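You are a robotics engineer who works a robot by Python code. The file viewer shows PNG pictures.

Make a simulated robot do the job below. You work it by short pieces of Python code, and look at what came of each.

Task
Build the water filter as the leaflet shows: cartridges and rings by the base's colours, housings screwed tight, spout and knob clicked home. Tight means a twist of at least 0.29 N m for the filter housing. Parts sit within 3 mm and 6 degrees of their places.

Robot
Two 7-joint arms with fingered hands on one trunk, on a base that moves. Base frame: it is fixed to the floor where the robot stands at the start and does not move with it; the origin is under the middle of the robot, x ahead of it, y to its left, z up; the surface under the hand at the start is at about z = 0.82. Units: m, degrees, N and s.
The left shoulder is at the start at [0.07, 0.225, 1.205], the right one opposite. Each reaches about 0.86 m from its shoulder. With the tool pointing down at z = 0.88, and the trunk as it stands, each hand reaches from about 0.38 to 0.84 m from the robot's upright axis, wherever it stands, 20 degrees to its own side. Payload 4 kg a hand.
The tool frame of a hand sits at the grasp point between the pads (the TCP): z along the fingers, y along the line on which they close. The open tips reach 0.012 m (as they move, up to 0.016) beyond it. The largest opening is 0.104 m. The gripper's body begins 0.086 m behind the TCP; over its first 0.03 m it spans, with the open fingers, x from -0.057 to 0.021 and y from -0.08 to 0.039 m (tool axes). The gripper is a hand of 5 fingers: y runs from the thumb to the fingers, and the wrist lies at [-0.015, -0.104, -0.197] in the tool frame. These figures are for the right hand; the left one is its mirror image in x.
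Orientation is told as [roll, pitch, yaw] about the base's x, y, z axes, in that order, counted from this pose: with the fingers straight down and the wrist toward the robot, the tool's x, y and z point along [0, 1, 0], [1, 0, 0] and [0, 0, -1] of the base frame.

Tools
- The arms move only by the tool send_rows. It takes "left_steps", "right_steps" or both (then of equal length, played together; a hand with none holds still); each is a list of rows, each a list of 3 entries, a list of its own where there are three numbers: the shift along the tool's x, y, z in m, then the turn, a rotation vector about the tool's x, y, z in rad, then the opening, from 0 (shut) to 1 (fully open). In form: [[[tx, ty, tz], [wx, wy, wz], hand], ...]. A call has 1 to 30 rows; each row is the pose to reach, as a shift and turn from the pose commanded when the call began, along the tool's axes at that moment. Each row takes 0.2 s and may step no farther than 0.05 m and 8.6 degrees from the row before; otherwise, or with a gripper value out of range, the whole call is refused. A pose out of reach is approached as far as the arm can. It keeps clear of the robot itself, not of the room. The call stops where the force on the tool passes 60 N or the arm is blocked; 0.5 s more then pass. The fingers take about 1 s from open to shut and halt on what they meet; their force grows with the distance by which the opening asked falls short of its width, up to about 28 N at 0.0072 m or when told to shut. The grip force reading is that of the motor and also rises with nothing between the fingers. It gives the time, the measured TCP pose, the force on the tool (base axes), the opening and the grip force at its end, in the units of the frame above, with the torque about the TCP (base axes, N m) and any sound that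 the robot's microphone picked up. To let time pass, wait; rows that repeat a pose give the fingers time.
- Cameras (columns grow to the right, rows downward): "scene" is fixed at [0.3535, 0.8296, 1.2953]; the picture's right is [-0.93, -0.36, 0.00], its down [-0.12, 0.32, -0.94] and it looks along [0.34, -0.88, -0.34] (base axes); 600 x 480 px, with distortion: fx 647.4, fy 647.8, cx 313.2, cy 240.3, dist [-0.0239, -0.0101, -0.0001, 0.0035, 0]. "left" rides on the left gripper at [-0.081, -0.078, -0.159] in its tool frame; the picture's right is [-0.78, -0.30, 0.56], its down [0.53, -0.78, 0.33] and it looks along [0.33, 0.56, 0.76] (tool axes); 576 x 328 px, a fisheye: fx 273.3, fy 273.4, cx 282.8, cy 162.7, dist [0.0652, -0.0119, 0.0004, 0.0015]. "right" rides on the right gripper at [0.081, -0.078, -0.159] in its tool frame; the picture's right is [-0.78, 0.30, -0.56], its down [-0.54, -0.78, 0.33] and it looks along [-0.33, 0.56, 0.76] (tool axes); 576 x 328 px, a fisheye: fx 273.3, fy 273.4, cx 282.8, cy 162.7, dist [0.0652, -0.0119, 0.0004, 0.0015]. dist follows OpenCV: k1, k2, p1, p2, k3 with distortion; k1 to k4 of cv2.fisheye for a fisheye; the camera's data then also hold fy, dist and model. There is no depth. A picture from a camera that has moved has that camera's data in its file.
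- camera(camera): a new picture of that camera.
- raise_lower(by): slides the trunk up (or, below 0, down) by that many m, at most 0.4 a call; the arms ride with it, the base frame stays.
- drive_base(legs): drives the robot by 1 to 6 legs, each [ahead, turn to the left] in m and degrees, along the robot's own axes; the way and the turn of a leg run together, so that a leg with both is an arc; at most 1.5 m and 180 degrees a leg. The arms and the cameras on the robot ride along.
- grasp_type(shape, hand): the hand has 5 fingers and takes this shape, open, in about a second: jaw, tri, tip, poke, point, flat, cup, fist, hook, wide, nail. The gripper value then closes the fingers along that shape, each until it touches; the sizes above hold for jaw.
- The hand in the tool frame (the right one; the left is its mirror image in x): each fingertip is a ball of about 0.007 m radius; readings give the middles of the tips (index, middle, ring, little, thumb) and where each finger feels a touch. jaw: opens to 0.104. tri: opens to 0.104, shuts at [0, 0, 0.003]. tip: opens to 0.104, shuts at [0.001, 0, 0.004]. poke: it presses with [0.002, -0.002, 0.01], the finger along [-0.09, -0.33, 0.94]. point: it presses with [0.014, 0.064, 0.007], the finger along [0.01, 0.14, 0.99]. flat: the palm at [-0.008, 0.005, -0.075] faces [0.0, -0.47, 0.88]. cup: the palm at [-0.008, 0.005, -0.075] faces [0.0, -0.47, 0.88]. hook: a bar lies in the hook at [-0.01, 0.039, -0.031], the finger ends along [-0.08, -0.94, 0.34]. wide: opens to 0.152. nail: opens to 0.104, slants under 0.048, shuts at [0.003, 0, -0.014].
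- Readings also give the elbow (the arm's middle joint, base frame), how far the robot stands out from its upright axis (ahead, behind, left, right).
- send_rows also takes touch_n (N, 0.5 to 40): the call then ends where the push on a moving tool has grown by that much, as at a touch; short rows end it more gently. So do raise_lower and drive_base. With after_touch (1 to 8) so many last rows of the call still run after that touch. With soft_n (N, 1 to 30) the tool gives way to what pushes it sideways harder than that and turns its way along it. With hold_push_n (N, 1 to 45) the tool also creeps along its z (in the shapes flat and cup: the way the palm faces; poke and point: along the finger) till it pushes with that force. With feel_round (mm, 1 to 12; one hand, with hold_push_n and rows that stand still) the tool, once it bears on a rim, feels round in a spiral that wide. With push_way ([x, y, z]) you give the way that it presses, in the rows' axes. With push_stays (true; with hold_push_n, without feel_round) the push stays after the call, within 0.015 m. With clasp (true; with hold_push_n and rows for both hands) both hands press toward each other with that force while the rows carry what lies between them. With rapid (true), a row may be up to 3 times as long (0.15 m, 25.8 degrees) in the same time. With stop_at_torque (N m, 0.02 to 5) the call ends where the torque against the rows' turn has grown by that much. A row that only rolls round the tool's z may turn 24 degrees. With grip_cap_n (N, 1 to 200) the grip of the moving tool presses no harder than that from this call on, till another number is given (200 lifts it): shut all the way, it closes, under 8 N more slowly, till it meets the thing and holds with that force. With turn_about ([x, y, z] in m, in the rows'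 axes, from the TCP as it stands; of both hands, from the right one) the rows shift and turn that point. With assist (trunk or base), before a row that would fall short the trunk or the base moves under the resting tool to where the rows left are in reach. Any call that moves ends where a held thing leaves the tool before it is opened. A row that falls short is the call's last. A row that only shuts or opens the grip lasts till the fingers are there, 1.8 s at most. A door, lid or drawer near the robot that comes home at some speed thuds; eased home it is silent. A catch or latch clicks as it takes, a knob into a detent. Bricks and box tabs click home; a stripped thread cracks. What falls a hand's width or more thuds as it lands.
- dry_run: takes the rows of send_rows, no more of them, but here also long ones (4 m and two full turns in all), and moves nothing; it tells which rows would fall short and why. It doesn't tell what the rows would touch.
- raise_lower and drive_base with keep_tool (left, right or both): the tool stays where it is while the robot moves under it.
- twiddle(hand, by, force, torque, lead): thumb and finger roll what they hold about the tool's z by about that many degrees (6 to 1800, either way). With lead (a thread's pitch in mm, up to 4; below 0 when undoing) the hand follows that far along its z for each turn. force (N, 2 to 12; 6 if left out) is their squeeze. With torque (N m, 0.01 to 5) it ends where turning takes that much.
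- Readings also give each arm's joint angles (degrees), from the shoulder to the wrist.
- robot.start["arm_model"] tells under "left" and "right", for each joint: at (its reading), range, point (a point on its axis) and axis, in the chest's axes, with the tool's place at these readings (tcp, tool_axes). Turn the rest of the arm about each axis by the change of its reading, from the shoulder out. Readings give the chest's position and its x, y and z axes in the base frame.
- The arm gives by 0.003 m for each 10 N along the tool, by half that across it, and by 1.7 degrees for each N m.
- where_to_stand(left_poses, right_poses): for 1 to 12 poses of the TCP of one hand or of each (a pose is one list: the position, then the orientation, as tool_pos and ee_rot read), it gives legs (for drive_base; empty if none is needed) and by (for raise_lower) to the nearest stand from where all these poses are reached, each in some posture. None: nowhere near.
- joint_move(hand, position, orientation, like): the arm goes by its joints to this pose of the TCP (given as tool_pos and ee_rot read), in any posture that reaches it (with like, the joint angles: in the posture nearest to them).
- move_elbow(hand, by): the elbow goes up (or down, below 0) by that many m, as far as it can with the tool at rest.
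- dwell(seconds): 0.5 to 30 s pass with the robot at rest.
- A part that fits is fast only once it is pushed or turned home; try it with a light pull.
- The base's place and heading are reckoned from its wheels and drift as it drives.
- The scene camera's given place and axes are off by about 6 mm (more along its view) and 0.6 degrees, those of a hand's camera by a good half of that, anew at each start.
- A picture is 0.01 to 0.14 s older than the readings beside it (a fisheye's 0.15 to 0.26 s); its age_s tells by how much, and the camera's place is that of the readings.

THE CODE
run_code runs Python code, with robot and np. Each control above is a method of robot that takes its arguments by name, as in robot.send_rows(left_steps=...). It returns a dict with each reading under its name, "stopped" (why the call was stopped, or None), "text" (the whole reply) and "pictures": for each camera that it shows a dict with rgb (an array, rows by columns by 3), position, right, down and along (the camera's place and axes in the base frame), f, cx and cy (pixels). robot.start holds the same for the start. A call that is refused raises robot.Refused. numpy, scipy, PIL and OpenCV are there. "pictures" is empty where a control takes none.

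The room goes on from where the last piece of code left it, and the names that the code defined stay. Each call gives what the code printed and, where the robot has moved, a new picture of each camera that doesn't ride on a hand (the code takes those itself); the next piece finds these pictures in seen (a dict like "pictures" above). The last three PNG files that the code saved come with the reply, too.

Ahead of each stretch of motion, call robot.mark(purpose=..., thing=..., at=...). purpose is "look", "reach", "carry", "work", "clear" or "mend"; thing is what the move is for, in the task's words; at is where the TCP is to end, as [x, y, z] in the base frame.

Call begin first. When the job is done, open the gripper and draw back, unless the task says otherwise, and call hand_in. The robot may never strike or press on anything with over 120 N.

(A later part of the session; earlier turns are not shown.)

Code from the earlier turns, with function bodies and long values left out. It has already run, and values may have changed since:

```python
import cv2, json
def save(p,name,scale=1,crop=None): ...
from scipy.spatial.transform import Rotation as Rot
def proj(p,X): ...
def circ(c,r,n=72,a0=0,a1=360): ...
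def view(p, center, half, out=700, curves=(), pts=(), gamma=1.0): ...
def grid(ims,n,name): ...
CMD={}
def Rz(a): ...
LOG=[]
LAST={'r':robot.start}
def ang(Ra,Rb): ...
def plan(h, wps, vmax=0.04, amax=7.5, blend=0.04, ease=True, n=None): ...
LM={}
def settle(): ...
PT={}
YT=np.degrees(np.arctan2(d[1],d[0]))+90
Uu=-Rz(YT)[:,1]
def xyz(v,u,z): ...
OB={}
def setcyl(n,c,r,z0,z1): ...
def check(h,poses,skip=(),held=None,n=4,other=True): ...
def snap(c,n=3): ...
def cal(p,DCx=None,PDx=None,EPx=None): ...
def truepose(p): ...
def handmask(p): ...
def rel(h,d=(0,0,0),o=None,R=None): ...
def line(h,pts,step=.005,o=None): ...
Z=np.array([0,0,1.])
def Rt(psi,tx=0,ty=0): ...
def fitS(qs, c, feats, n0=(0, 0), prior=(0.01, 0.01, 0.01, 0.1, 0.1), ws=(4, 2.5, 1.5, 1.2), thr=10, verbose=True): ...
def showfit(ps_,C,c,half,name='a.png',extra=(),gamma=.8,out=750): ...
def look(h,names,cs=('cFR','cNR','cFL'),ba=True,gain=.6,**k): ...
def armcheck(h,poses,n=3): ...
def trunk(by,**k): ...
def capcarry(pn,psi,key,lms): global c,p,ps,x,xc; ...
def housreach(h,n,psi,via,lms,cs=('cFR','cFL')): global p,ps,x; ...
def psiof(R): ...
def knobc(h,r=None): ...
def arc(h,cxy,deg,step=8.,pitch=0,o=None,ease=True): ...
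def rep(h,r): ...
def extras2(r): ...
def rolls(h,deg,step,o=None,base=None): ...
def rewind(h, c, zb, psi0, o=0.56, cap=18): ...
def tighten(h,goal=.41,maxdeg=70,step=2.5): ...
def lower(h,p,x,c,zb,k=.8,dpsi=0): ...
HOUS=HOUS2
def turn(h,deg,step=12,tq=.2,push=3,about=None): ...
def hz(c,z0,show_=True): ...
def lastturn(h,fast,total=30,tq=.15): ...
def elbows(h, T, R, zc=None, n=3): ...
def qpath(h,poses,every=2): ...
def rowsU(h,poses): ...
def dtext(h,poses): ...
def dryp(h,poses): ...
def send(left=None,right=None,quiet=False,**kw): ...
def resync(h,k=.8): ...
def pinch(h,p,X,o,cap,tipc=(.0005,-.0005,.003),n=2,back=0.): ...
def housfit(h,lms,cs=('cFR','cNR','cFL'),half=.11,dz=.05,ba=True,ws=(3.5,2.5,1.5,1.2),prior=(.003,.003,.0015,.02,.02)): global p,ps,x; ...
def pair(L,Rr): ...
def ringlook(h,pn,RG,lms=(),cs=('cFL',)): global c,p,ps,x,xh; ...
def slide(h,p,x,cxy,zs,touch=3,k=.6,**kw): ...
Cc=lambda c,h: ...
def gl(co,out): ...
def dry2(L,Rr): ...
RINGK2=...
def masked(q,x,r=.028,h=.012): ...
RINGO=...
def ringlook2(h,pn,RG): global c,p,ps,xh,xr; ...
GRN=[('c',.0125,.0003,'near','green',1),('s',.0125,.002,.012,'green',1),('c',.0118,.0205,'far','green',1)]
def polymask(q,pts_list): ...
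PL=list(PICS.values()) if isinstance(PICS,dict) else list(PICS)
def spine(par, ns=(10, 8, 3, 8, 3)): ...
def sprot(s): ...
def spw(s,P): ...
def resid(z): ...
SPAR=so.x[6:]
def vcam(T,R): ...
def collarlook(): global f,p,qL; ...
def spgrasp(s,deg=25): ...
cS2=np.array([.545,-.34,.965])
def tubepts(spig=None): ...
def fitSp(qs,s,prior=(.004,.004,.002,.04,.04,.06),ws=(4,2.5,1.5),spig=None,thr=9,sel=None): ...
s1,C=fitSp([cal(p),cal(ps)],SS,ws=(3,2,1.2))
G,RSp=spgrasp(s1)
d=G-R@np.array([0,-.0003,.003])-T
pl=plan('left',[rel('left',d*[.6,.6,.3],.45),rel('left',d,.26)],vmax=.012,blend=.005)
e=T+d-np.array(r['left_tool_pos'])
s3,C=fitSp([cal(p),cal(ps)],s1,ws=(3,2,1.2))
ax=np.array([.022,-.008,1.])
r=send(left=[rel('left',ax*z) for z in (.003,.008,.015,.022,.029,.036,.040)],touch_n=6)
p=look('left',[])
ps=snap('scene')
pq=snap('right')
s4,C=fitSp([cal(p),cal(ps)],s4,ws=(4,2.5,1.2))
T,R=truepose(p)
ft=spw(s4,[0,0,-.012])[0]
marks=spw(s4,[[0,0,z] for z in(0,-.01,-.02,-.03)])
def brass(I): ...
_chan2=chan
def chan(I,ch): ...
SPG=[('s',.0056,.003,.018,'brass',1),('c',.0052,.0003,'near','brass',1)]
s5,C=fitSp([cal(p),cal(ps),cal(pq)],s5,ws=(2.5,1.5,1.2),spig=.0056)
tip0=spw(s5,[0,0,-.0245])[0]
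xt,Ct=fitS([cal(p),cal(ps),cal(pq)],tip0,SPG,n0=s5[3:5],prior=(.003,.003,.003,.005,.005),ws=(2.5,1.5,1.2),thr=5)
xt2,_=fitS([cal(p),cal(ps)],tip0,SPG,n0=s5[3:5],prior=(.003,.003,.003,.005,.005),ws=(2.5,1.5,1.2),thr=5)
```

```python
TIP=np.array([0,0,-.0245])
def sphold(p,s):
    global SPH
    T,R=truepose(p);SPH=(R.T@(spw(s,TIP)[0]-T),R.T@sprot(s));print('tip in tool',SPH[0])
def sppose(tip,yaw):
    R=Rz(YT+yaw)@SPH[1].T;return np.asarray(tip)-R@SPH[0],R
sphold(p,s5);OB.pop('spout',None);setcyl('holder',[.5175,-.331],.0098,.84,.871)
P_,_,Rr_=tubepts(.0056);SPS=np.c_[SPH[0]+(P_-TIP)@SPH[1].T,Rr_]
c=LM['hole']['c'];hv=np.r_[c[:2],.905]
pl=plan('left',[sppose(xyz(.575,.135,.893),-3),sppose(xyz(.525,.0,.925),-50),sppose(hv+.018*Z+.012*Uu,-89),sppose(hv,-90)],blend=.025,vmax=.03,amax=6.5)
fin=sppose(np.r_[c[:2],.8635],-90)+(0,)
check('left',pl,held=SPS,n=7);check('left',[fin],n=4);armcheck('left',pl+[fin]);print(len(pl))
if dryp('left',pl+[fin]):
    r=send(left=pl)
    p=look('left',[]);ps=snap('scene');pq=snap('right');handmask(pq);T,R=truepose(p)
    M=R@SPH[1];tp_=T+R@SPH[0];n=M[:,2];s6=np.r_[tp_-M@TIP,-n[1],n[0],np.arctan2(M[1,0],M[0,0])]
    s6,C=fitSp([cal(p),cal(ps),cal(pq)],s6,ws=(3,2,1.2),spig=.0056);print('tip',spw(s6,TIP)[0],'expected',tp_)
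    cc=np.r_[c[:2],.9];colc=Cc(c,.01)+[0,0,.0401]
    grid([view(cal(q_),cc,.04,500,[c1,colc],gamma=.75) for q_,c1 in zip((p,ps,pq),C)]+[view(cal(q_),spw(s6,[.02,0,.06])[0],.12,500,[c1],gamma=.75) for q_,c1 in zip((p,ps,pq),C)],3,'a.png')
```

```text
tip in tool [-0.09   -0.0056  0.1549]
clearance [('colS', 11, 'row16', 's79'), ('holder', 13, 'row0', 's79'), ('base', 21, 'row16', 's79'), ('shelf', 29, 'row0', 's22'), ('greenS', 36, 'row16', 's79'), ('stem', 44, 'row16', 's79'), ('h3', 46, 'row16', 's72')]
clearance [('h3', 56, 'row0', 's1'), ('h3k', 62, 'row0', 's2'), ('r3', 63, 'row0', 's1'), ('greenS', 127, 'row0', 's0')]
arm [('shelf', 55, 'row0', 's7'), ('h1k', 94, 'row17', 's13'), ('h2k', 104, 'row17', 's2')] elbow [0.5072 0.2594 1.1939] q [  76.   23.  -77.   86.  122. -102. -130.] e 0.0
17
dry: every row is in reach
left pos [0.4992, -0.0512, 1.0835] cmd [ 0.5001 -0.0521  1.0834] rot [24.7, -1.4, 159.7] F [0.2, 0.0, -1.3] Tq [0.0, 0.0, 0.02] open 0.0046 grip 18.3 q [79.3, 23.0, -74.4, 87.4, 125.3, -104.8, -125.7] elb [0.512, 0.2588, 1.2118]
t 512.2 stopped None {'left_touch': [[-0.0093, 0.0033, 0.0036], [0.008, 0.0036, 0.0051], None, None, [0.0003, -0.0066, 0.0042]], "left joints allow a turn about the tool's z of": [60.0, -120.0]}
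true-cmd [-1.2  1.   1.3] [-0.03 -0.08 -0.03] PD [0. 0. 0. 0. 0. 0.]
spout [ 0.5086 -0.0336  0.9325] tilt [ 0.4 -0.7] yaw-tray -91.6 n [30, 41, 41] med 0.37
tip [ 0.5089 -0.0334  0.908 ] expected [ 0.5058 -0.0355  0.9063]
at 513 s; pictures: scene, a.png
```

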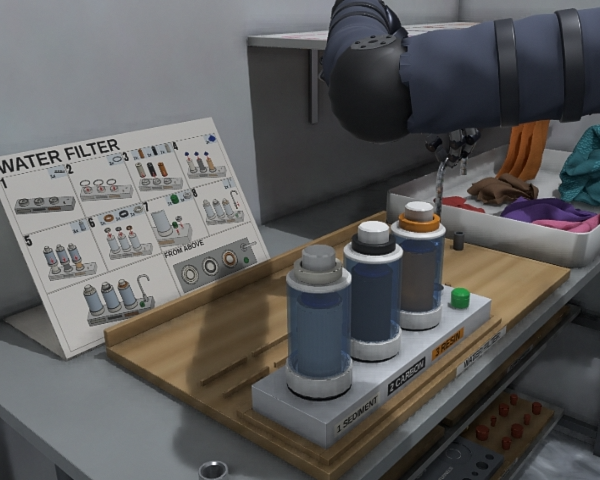

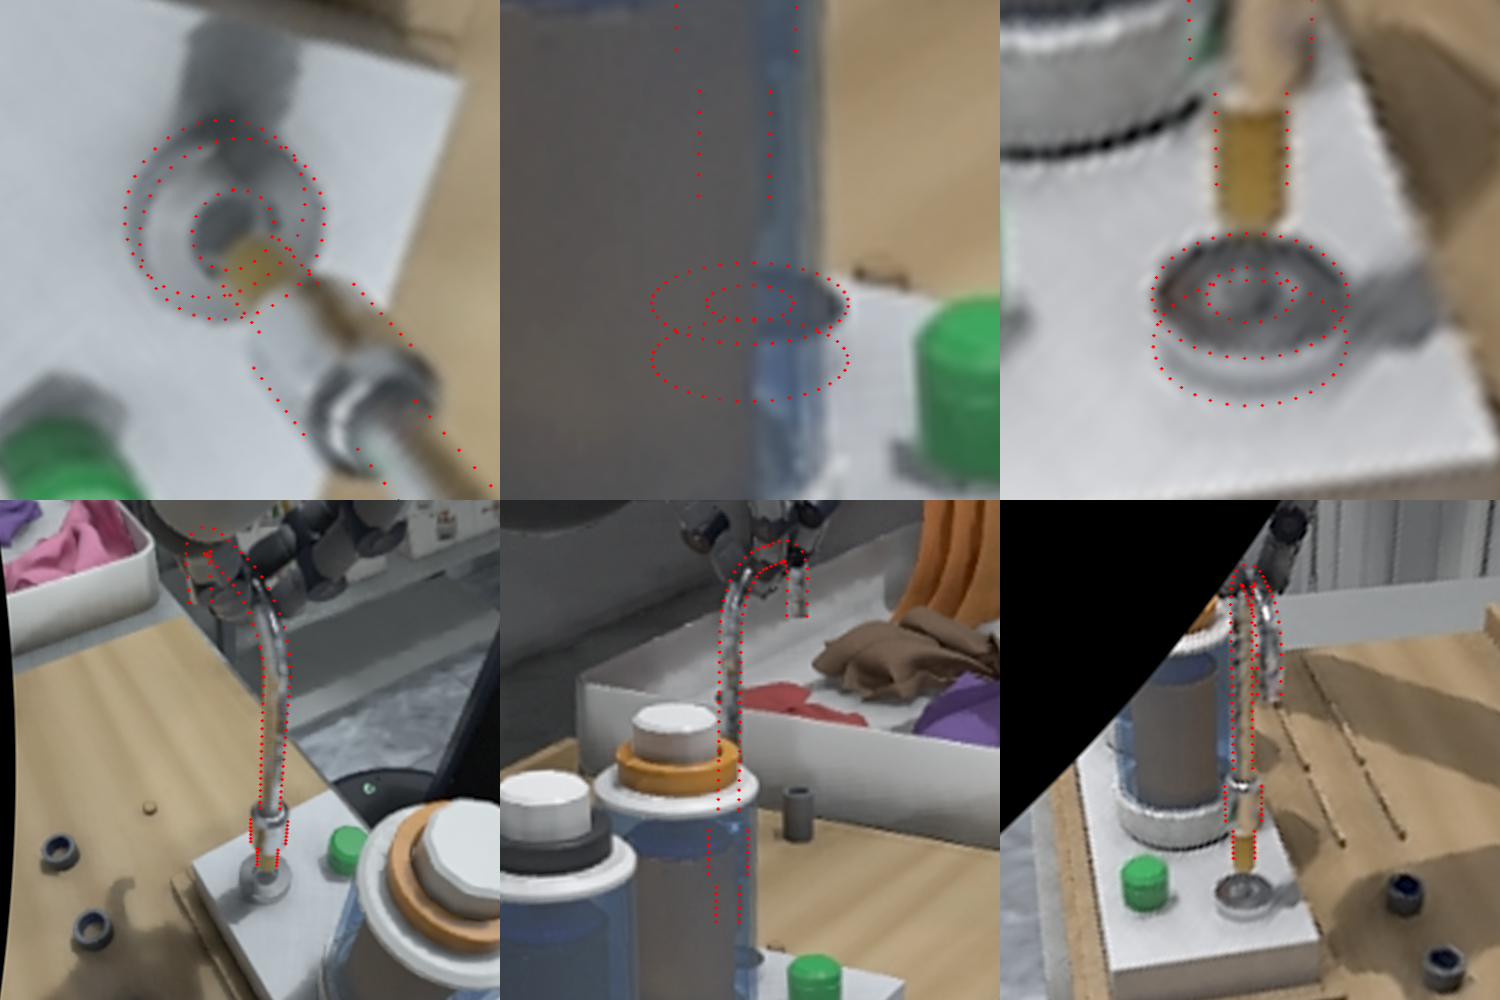

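```python
COLL=[('c',.0158,.0003,'near','gray',-1),('c',.0156,.010,'far','gray',-1),('c',.0073,.010,'near','gray',-1)]
COLR=[('c',.0156,.010,'all','gray',-1)]
def reg(q,feats,tipw):
    q=cal(q);m=dict(q);m['mask']=np.zeros(q['rgb'].shape[:2],np.uint8)
    cv2.fillConvexPoly(m['mask'],cv2.convexHull(proj(q,np.vstack([circ(tipw,.0072),circ(tipw+.028*Z,.0072)])).round().astype(np.int32)),1)
    cv2.fillConvexPoly(m['mask'],cv2.convexHull(proj(q,np.vstack([circ(tipw+.027*Z,.011),circ(tipw+.06*Z,.011)])).round().astype(np.int32)),1)
    xx,Cx=fitS([m],np.r_[c[:2],.8807],feats,prior=(.003,.003,1e-5,1e-5,1e-5),ws=(2.5,1.5,1.2),thr=5)
    q=dict(q);q['position']=q['position']-(xx[:3]-np.r_[c[:2],.8807]);return q,Cx[0]-(xx[:3]-np.r_[c[:2],.8807])
def tipfit(tipw,n0):
    ql,Cl=reg(p,COLL,tipw);qr,Cr=reg(pq,COLR,tipw)
    xt,Ct=fitS([ql,qr],tipw,SPG,n0=n0,prior=(.003,.003,.003,.002,.002),ws=(3,2,1.5,1.2),thr=5)
    xl,_=fitS([ql],np.r_[xt[:2],tipw[2]],SPG,n0=n0,prior=(.003,.003,1e-5,.002,.002),ws=(2,1.5,1.2),thr=5)
    print('tip-collar',(xt[:2]-c[:2])*1000,'height',xt[2]-.8907,'| left only at model height',(xl[:2]-c[:2])*1000)
    grid([view(q_,np.r_[c[:2],.898],.03,700,[c1,c2],gamma=.8) for q_,c1,c2 in zip((ql,qr),Ct,(Cl,Cr))],2,'a.png');return xt,ql,qr
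xt,ql,qr=tipfit(np.array([.5075,-.0345,.9065]),s6[3:5])
s7,C=fitSp([ql,qr],s6,ws=(3,2,1.2),spig=.0056);print(spw(s7,TIP)[0])
```

```text
fitS [ 0.506  -0.0365  0.8807] tilt [-0. -0.] n ['31/40'] med 0.16
fitS [ 0.507  -0.0363  0.8807] tilt [0. 0.] n ['27/31'] med 0.11
fitS [ 0.5074 -0.0353  0.908 ] tilt [ 0.4 -0.7] n ['15/18', '17/18'] med 0.26
fitS [ 0.5067 -0.0354  0.9065] tilt [ 0.4 -0.7] n ['15/18'] med 0.24
tip-collar [0.6742 1.1752] height 0.017328424061519243 | left only at model height [-0.0809  1.0378]
spout [ 0.5087 -0.0338  0.924 ] tilt [ 0.5 -0.7] yaw-tray -93.4 n [34, 44] med 0.27
[ 0.509  -0.0336  0.8995]
at 513 s; pictures: a.png
```

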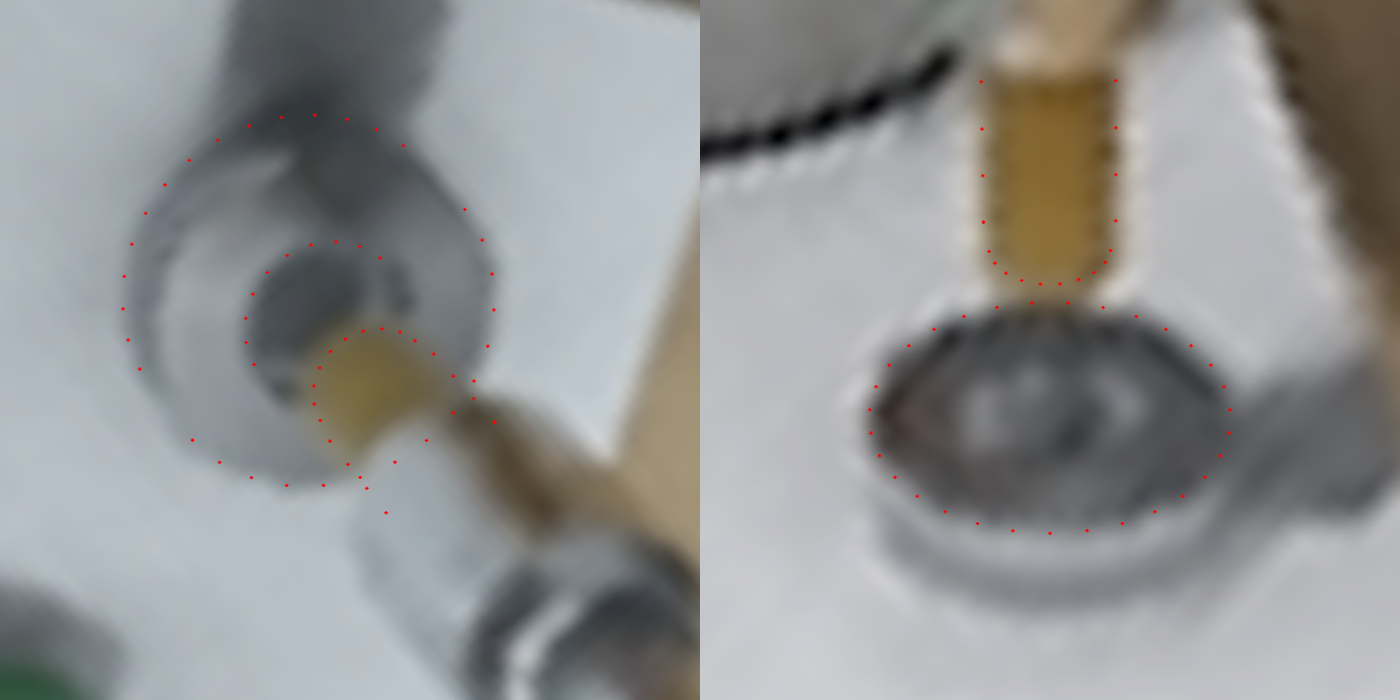

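```python
T,R=truepose(p);tipw=np.array([xt[0],xt[1],.9055])
Mc=Rz(1.4)@Rot.from_rotvec([-.8*s6[3],-.8*s6[4],0]).as_matrix()
Tn=np.r_[c[:2],tipw[2]]+Mc@(T-tipw);dT=Tn-T;print(dT)
# the look() above moved CMD only by bookkeeping; rows are relative to it
Tc,Rc_=CMD['left'][0]+dT,Mc@CMD['left'][1];z0=T[2]
robot.mark(purpose='work',thing='spout',at=(Tn-.042*Z).tolist())
zs=[.001,.004,.008,.011,.013,.015,.017,.019,.021,.023,.025,.027,.029,.032,.035,.038,.040,.042,.044,.046]
r=send(left=[(Tc-z*Z,Rc_,0.) for z in zs],touch_n=3.5);dz=z0-r['left_tool_pos'][2];print('down',dz,'tip at',tipw[2]-dz,r.get('heard'))
```

```text
[ 0.0014 -0.0002  0.0002]
left pos [0.4999, -0.0521, 1.0426] cmd [ 0.4999 -0.0521  1.0426] rot [25.1, -2.2, 161.3] F [-0.1, -2.5, -1.4] Tq [0.02, 0.02, 0.01] open 0.0049 grip 17.6 q [74.7, 23.4, -75.2, 86.5, 121.6, -102.5, -128.2] elb [0.51, 0.262, 1.1832]
t 517.2 stopped stopped in row 20 (left hand): the force on the tool changed by as much as was asked; the commanded pose now lies on the row's line, as far along as the tool got {'left_touch': [[-0.0094, 0.0048, 0.0049], [0.0079, 0.0032, 0.0048], None, None, [0.0002, -0.0061, 0.0041]], "left joints allow a turn about the tool's z of": [60.0, -120.0], 'heard': 'snap'}
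down 0.042050118869813025 tip at 0.863449881130187 snap
at 517 s; pictures: scene
```

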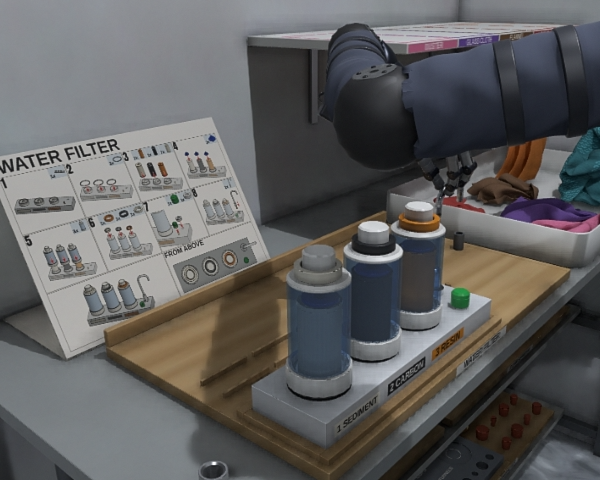

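```python
z0=r['left_tool_pos'][2]
r=send(left=line('left',[(0,-.0004,-.006)],step=.0015),touch_n=8,quiet=True);print('press',round(r['left_tool_pos'][2]-z0,4),r['left_force'],r['stopped'],r.get('heard'))
F1=r['left_force'][2]
r=send(left=line('left',[(0,0,.006)],step=.001),touch_n=round(max(F1,0)+4,1),quiet=True);print('pull',round(r['left_tool_pos'][2]-z0,4),r['left_force'],r['stopped'],r.get('heard'))
p=snap('left');handmask(p);ps=snap('scene');pq=snap('right');handmask(pq)
s8=np.r_[c[:2],.888,0,0,np.radians(YT-90)]
s8,C=fitSp([cal(p),cal(ps),cal(pq)],s8,ws=(3,2,1.2),prior=(.002,.002,.002,.02,.02,.06))
cc=np.r_[c[:2],.895]
grid([view(cal(q_),cc,.04,500,gamma=.75) for q_ in (p,ps,pq)]+[view(cal(q_),spw(s8,[.02,0,.07])[0],.11,500,[c1],gamma=.75) for q_,c1 in zip((p,ps,pq),C)],3,'a.png')
```

```text
press 0.0 [-1.5, -3.4, 2.9] stopped in row 5 (left hand): the force on the tool changed by as much as was asked; the commanded pose now lies on the row's line, as far along as the tool got None
pull 0.0052 [-0.4, 3.1, 2.6] None None
spout [ 0.5046 -0.0379  0.8874] tilt [-0.6  1. ] yaw-tray -89.1 n [34, 35, 37] med 0.28
at 521 s; pictures: scene, a.png
```

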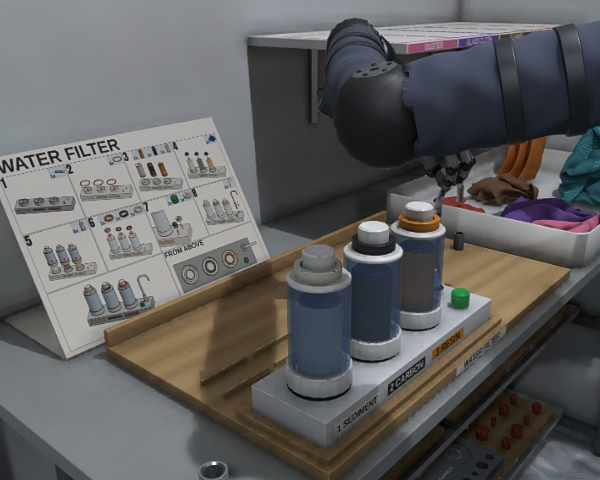

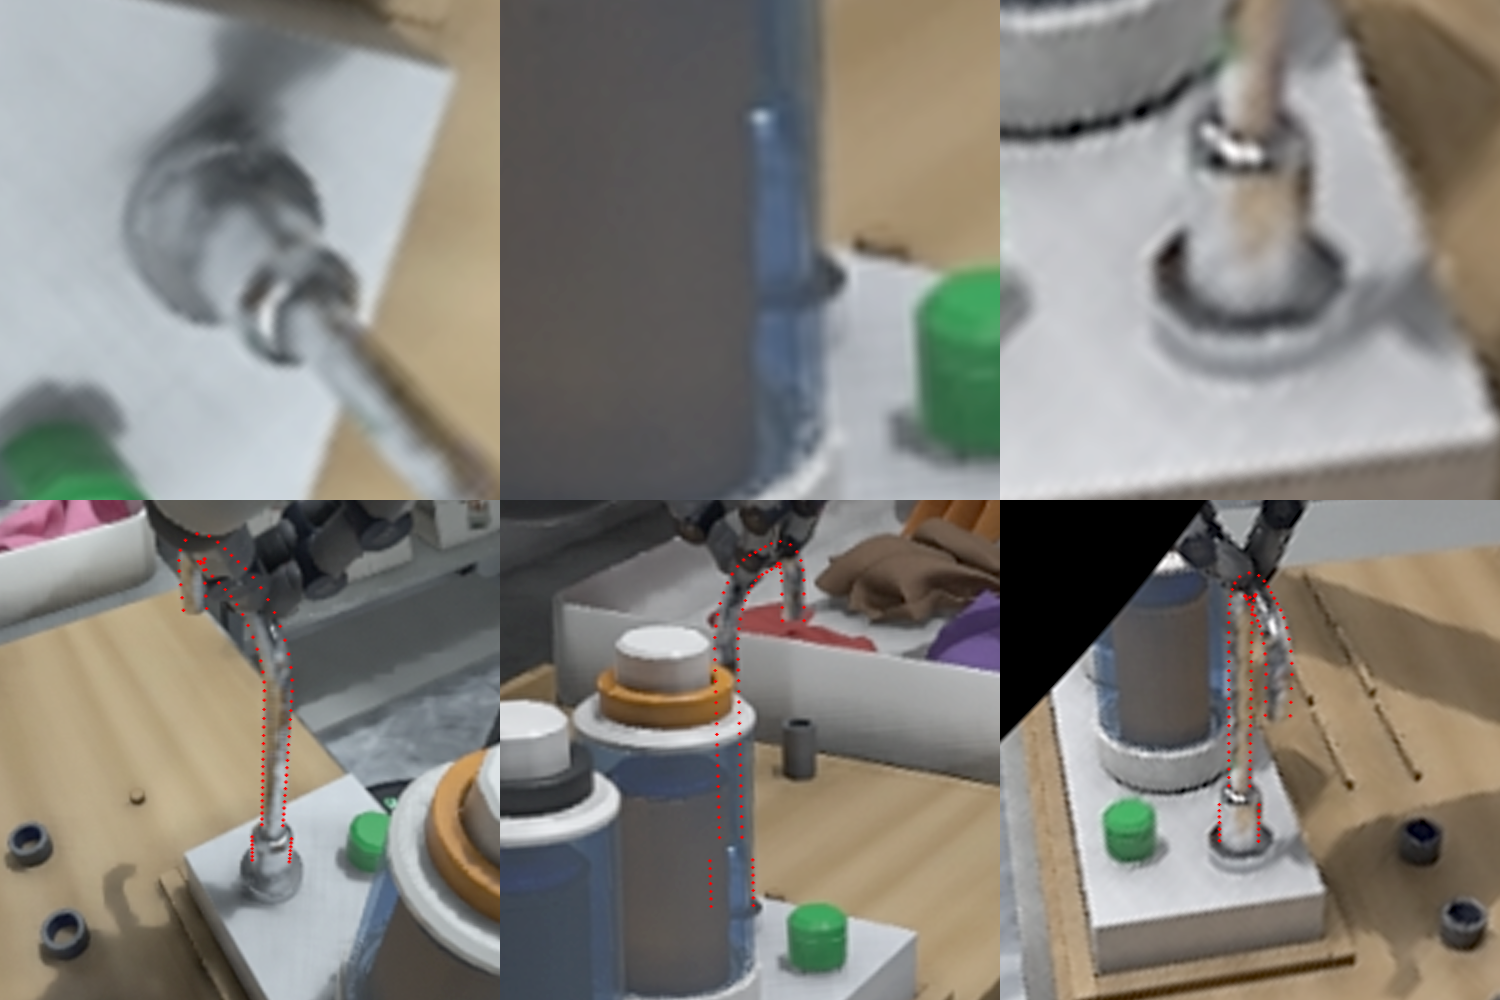

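```python
print(LAST['r']['left_opening'],LAST['r'].get('left_touch'))
OB['spoutS']=('p',np.vstack([spw(s8,np.c_[np.zeros(8),np.zeros(8),np.linspace(0,.036,8)]),spw(s8,spine(SPAR,(20,10,4,8,4)))]),.006)
E_=xyz(.55,-.27,1.17)
robot.mark(purpose='clear',thing='spout',at=E_.tolist())
r=send(left=[rel('left',o=.3)],quiet=True);print(r['left_opening'],r['left_force'],r.get('heard'));resync('left',.8)
a=CMD['left'][0].copy();zt=CMD['left'][1][:,2]
pl=plan('left',[(a-.045*zt,None,.35),(E_,Rt(-155,0,10),.6)],blend=.03)
check('left',pl,n=4);armcheck('left',pl)
if dryp('left',pl):
    r=send(left=pl);extras2(r);r=settle();extras2(r)
    p=snap('left');handmask(p);ps=snap('scene');pq=snap('right');handmask(pq)
    s9,C=fitSp([cal(p),cal(ps),cal(pq)],np.r_[c[:2],.888,0,0,np.radians(YT-90)],ws=(3,2,1.2),prior=(.002,.002,.002,.02,.02,.06))
    grid([view(cal(q_),spw(s9,[.02,0,.07])[0],.11,500,[c1],gamma=.75) for q_,c1 in zip((p,ps,pq),C)],3,'a.png');save(p,'b.png',2);save(ps,'c.png',4,crop=(230,150,520,460))
```

```text
0.004 [None, [0.0047, 0.0034, 0.01], None, None, [0.0002, -0.0019, 0.0062]]
0.0307 [-0.8, -0.8, 0.1] None
resync [ 0.06 -0.13 -0.  ] [ 2.9  1.  -0.3]
clearance [('spoutS', 23, 'row0', 's16'), ('h3k', 60, 'row1', 's0'), ('h3', 61, 'row0', 's0'), ('r3', 65, 'row0', 's0')]
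arm [('h1k', 99, 'row0', 's13'), ('r1', 113, 'row0', 's13'), ('h2k', 115, 'row0', 's2')] elbow [0.4947 0.3259 1.2945] q [  96.   35.  -80.   73.  130. -114. -115.] e 0.0
dry: every row is in reach
left pos [0.6064, 0.0826, 1.1677] cmd [0.6072 0.0817 1.17  ] rot [10.0, 0.1, -173.6] F [-0.1, 0.2, -0.1] Tq [0.03, 0.02, 0.02] open 0.0624 grip 0.1 q [96.7, 35.8, -82.9, 74.5, 130.8, -112.6, -115.7] elb [0.4936, 0.3299, 1.2989]
t 524.9 stopped None {"left joints allow a turn about the tool's z of": [60.0, -300.0]}
spout [ 0.5048 -0.0382  0.8885] tilt [-1.1  0.9] yaw-tray -89.4 n [43, 32, 40] med 0.2
at 525 s; pictures: scene, a.png, b.png, c.png
```

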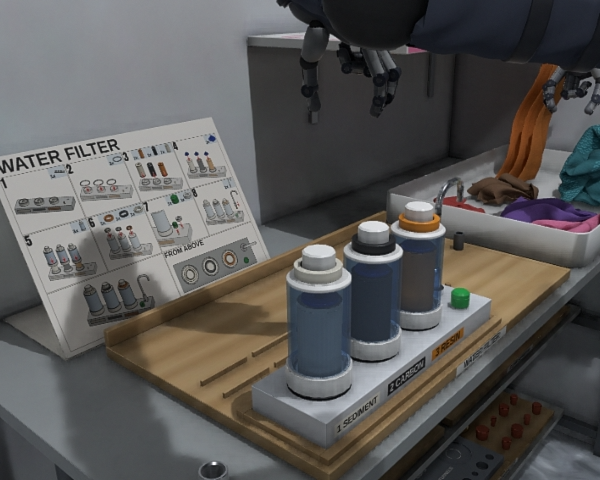

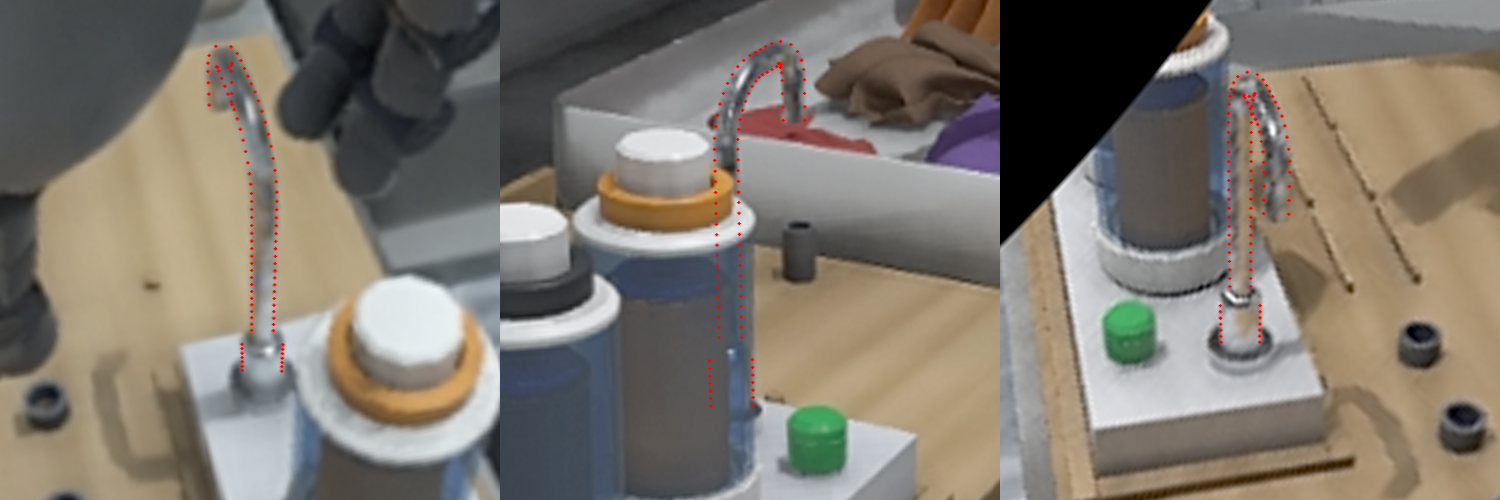

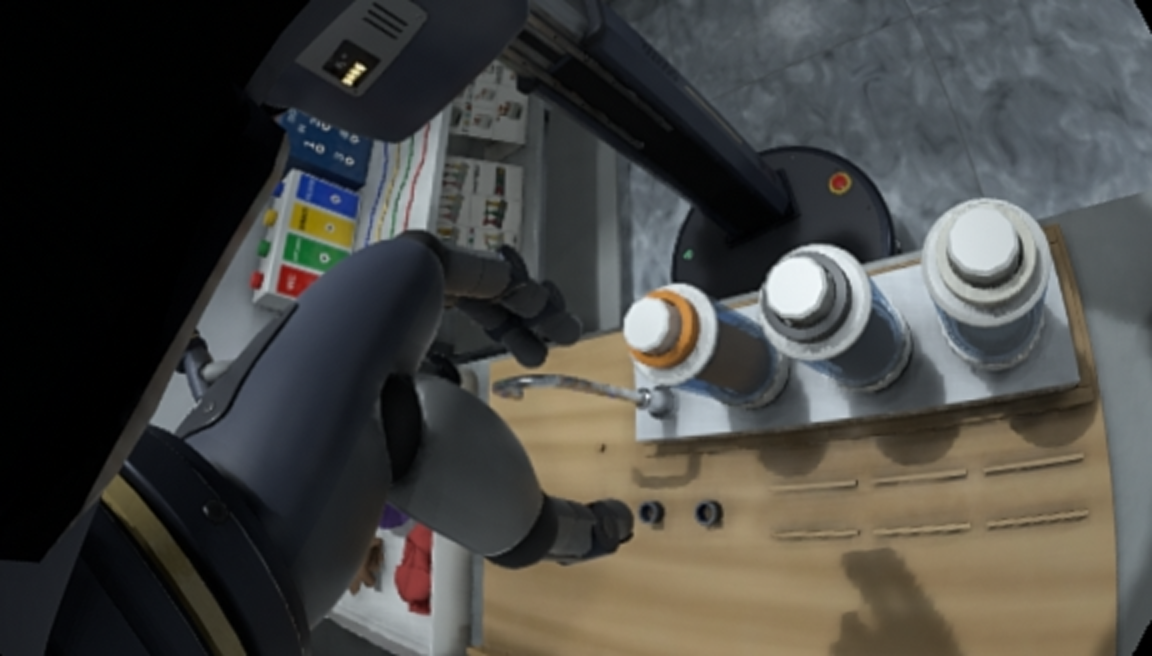

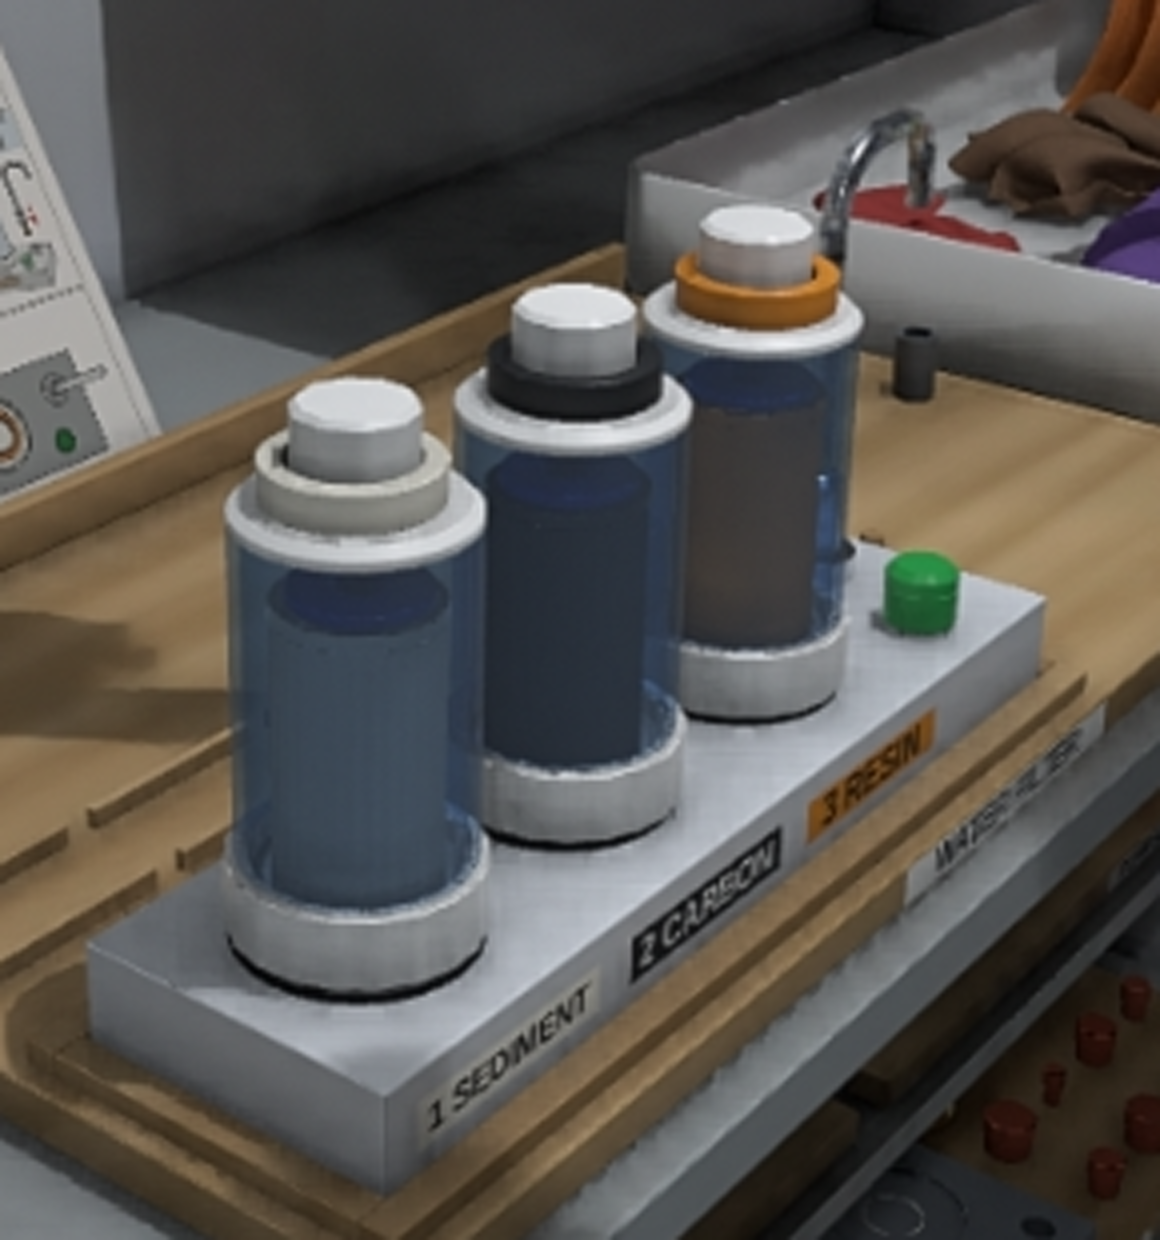

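```python
qs_=cal(ps);qs_=masked(qs_,np.r_[LM['p3']['c'][:2],.885],.039,.142)
sA,_=fitSp([cal(p),qs_,cal(pq)],np.r_[c[:2],.888,0,0,np.radians(YT-90)],ws=(2.5,1.5,1.2),prior=(.001,.001,.002,.02,.02,.06))
e_=PT['cFR']-PT['cFL'];print('base long axis',np.degrees(np.arctan2(e_[1],e_[0])).round(1),'spout outlet',np.degrees(sA[5]).round(1),'foot-hole mm',((sA[:2]-c[:2])*1000).round(1))
Cs=[]
for pn,RG_ in (('p1',[('c',.026,.0003,'near','gray',0),('c',.026,.012,'far','gray',0),('s',.026,.002,.010,'gray',0)]),('p2',RINGK2[:2]+RINGK2[4:]),('p3',RINGO[:2]+RINGO[4:])):
    cp=LM[pn]['c'];xh_,C1=fitS([cal(ps)],np.r_[cp[:2],.8852],HOUS,prior=(.0002,.0002,.002,.003,.003),ws=(2.5,1.5,1.2),verbose=False)
    xr_,C2=fitS([cal(ps),cal(p)],np.r_[cp[:2],1.014],RG_,prior=(.002,.002,.002,.02,.02),ws=(2.5,1.5,1.2),verbose=False)
    print(pn,'housing bottom',round(xh_[2],4),'ring off mm',((xr_[:2]-cp[:2])*1000).round(1),'ring z',round(xr_[2],4),'tilt',np.degrees(xr_[3:5]).round(1));Cs+=[C2[0]]
xk,_=fitS([cal(ps)],np.r_[PT['stem'][:2],.8825],GRN,prior=(.0003,.0003,.003,.01,.01),ws=(2.5,1.5,1.2),thr=6)
print('sounds',[(r_['t'],r_['heard']) for r_ in LOG if r_.get('heard')])
first=[q for q in PL if q['cam']=='scene'][0]
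grid([first['rgb'].astype(np.uint8),ps['rgb'].astype(np.uint8)],2,'a.png')
```

```text
spout [ 0.5065 -0.0361  0.8894] tilt [-0.1  0.1] yaw-tray -89.3 n [44, 22, 39] med 0.18
base long axis -108.5 spout outlet -107.8 foot-hole mm [-0.2  0.4]
p1 housing bottom 0.885 ring off mm [1.1 0.1] ring z 1.0148 tilt [0.2 0.3]
p2 housing bottom 0.8847 ring off mm [-0.1 -0.6] ring z 1.0149 tilt [0.7 0.2]
p3 housing bottom 0.8822 ring off mm [-1.3 -0.5] ring z 1.0153 tilt [0.5 0.4]
fitS [ 0.4623 -0.0057  0.8833] tilt [0. 0.] n ['31/31'] med 0.28
sounds [(481.0, 'snap'), (517.2, 'snap')]
at 525 s; pictures: a.png
```

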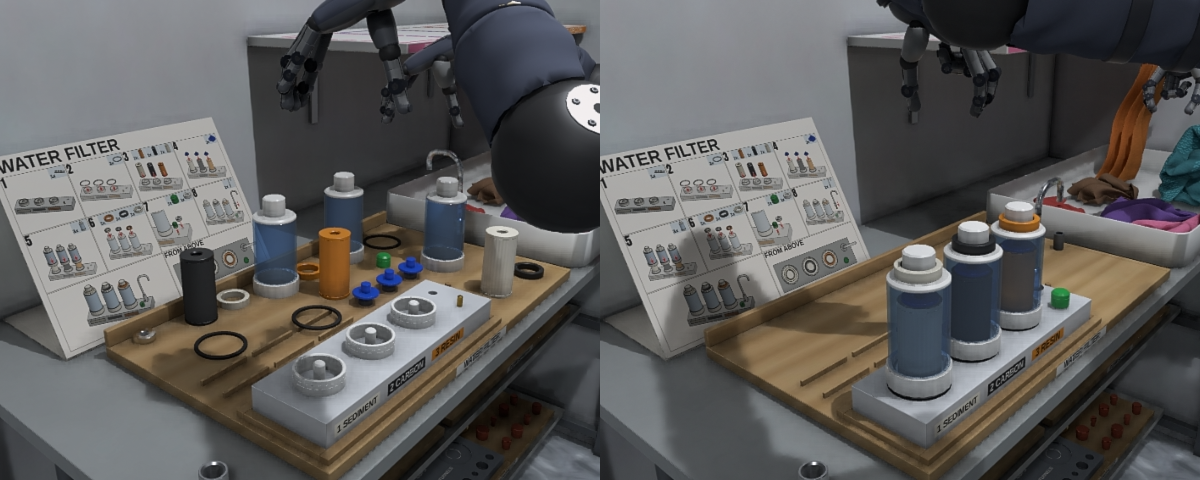

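Request:
hand_in()

```text
Handed in.
```

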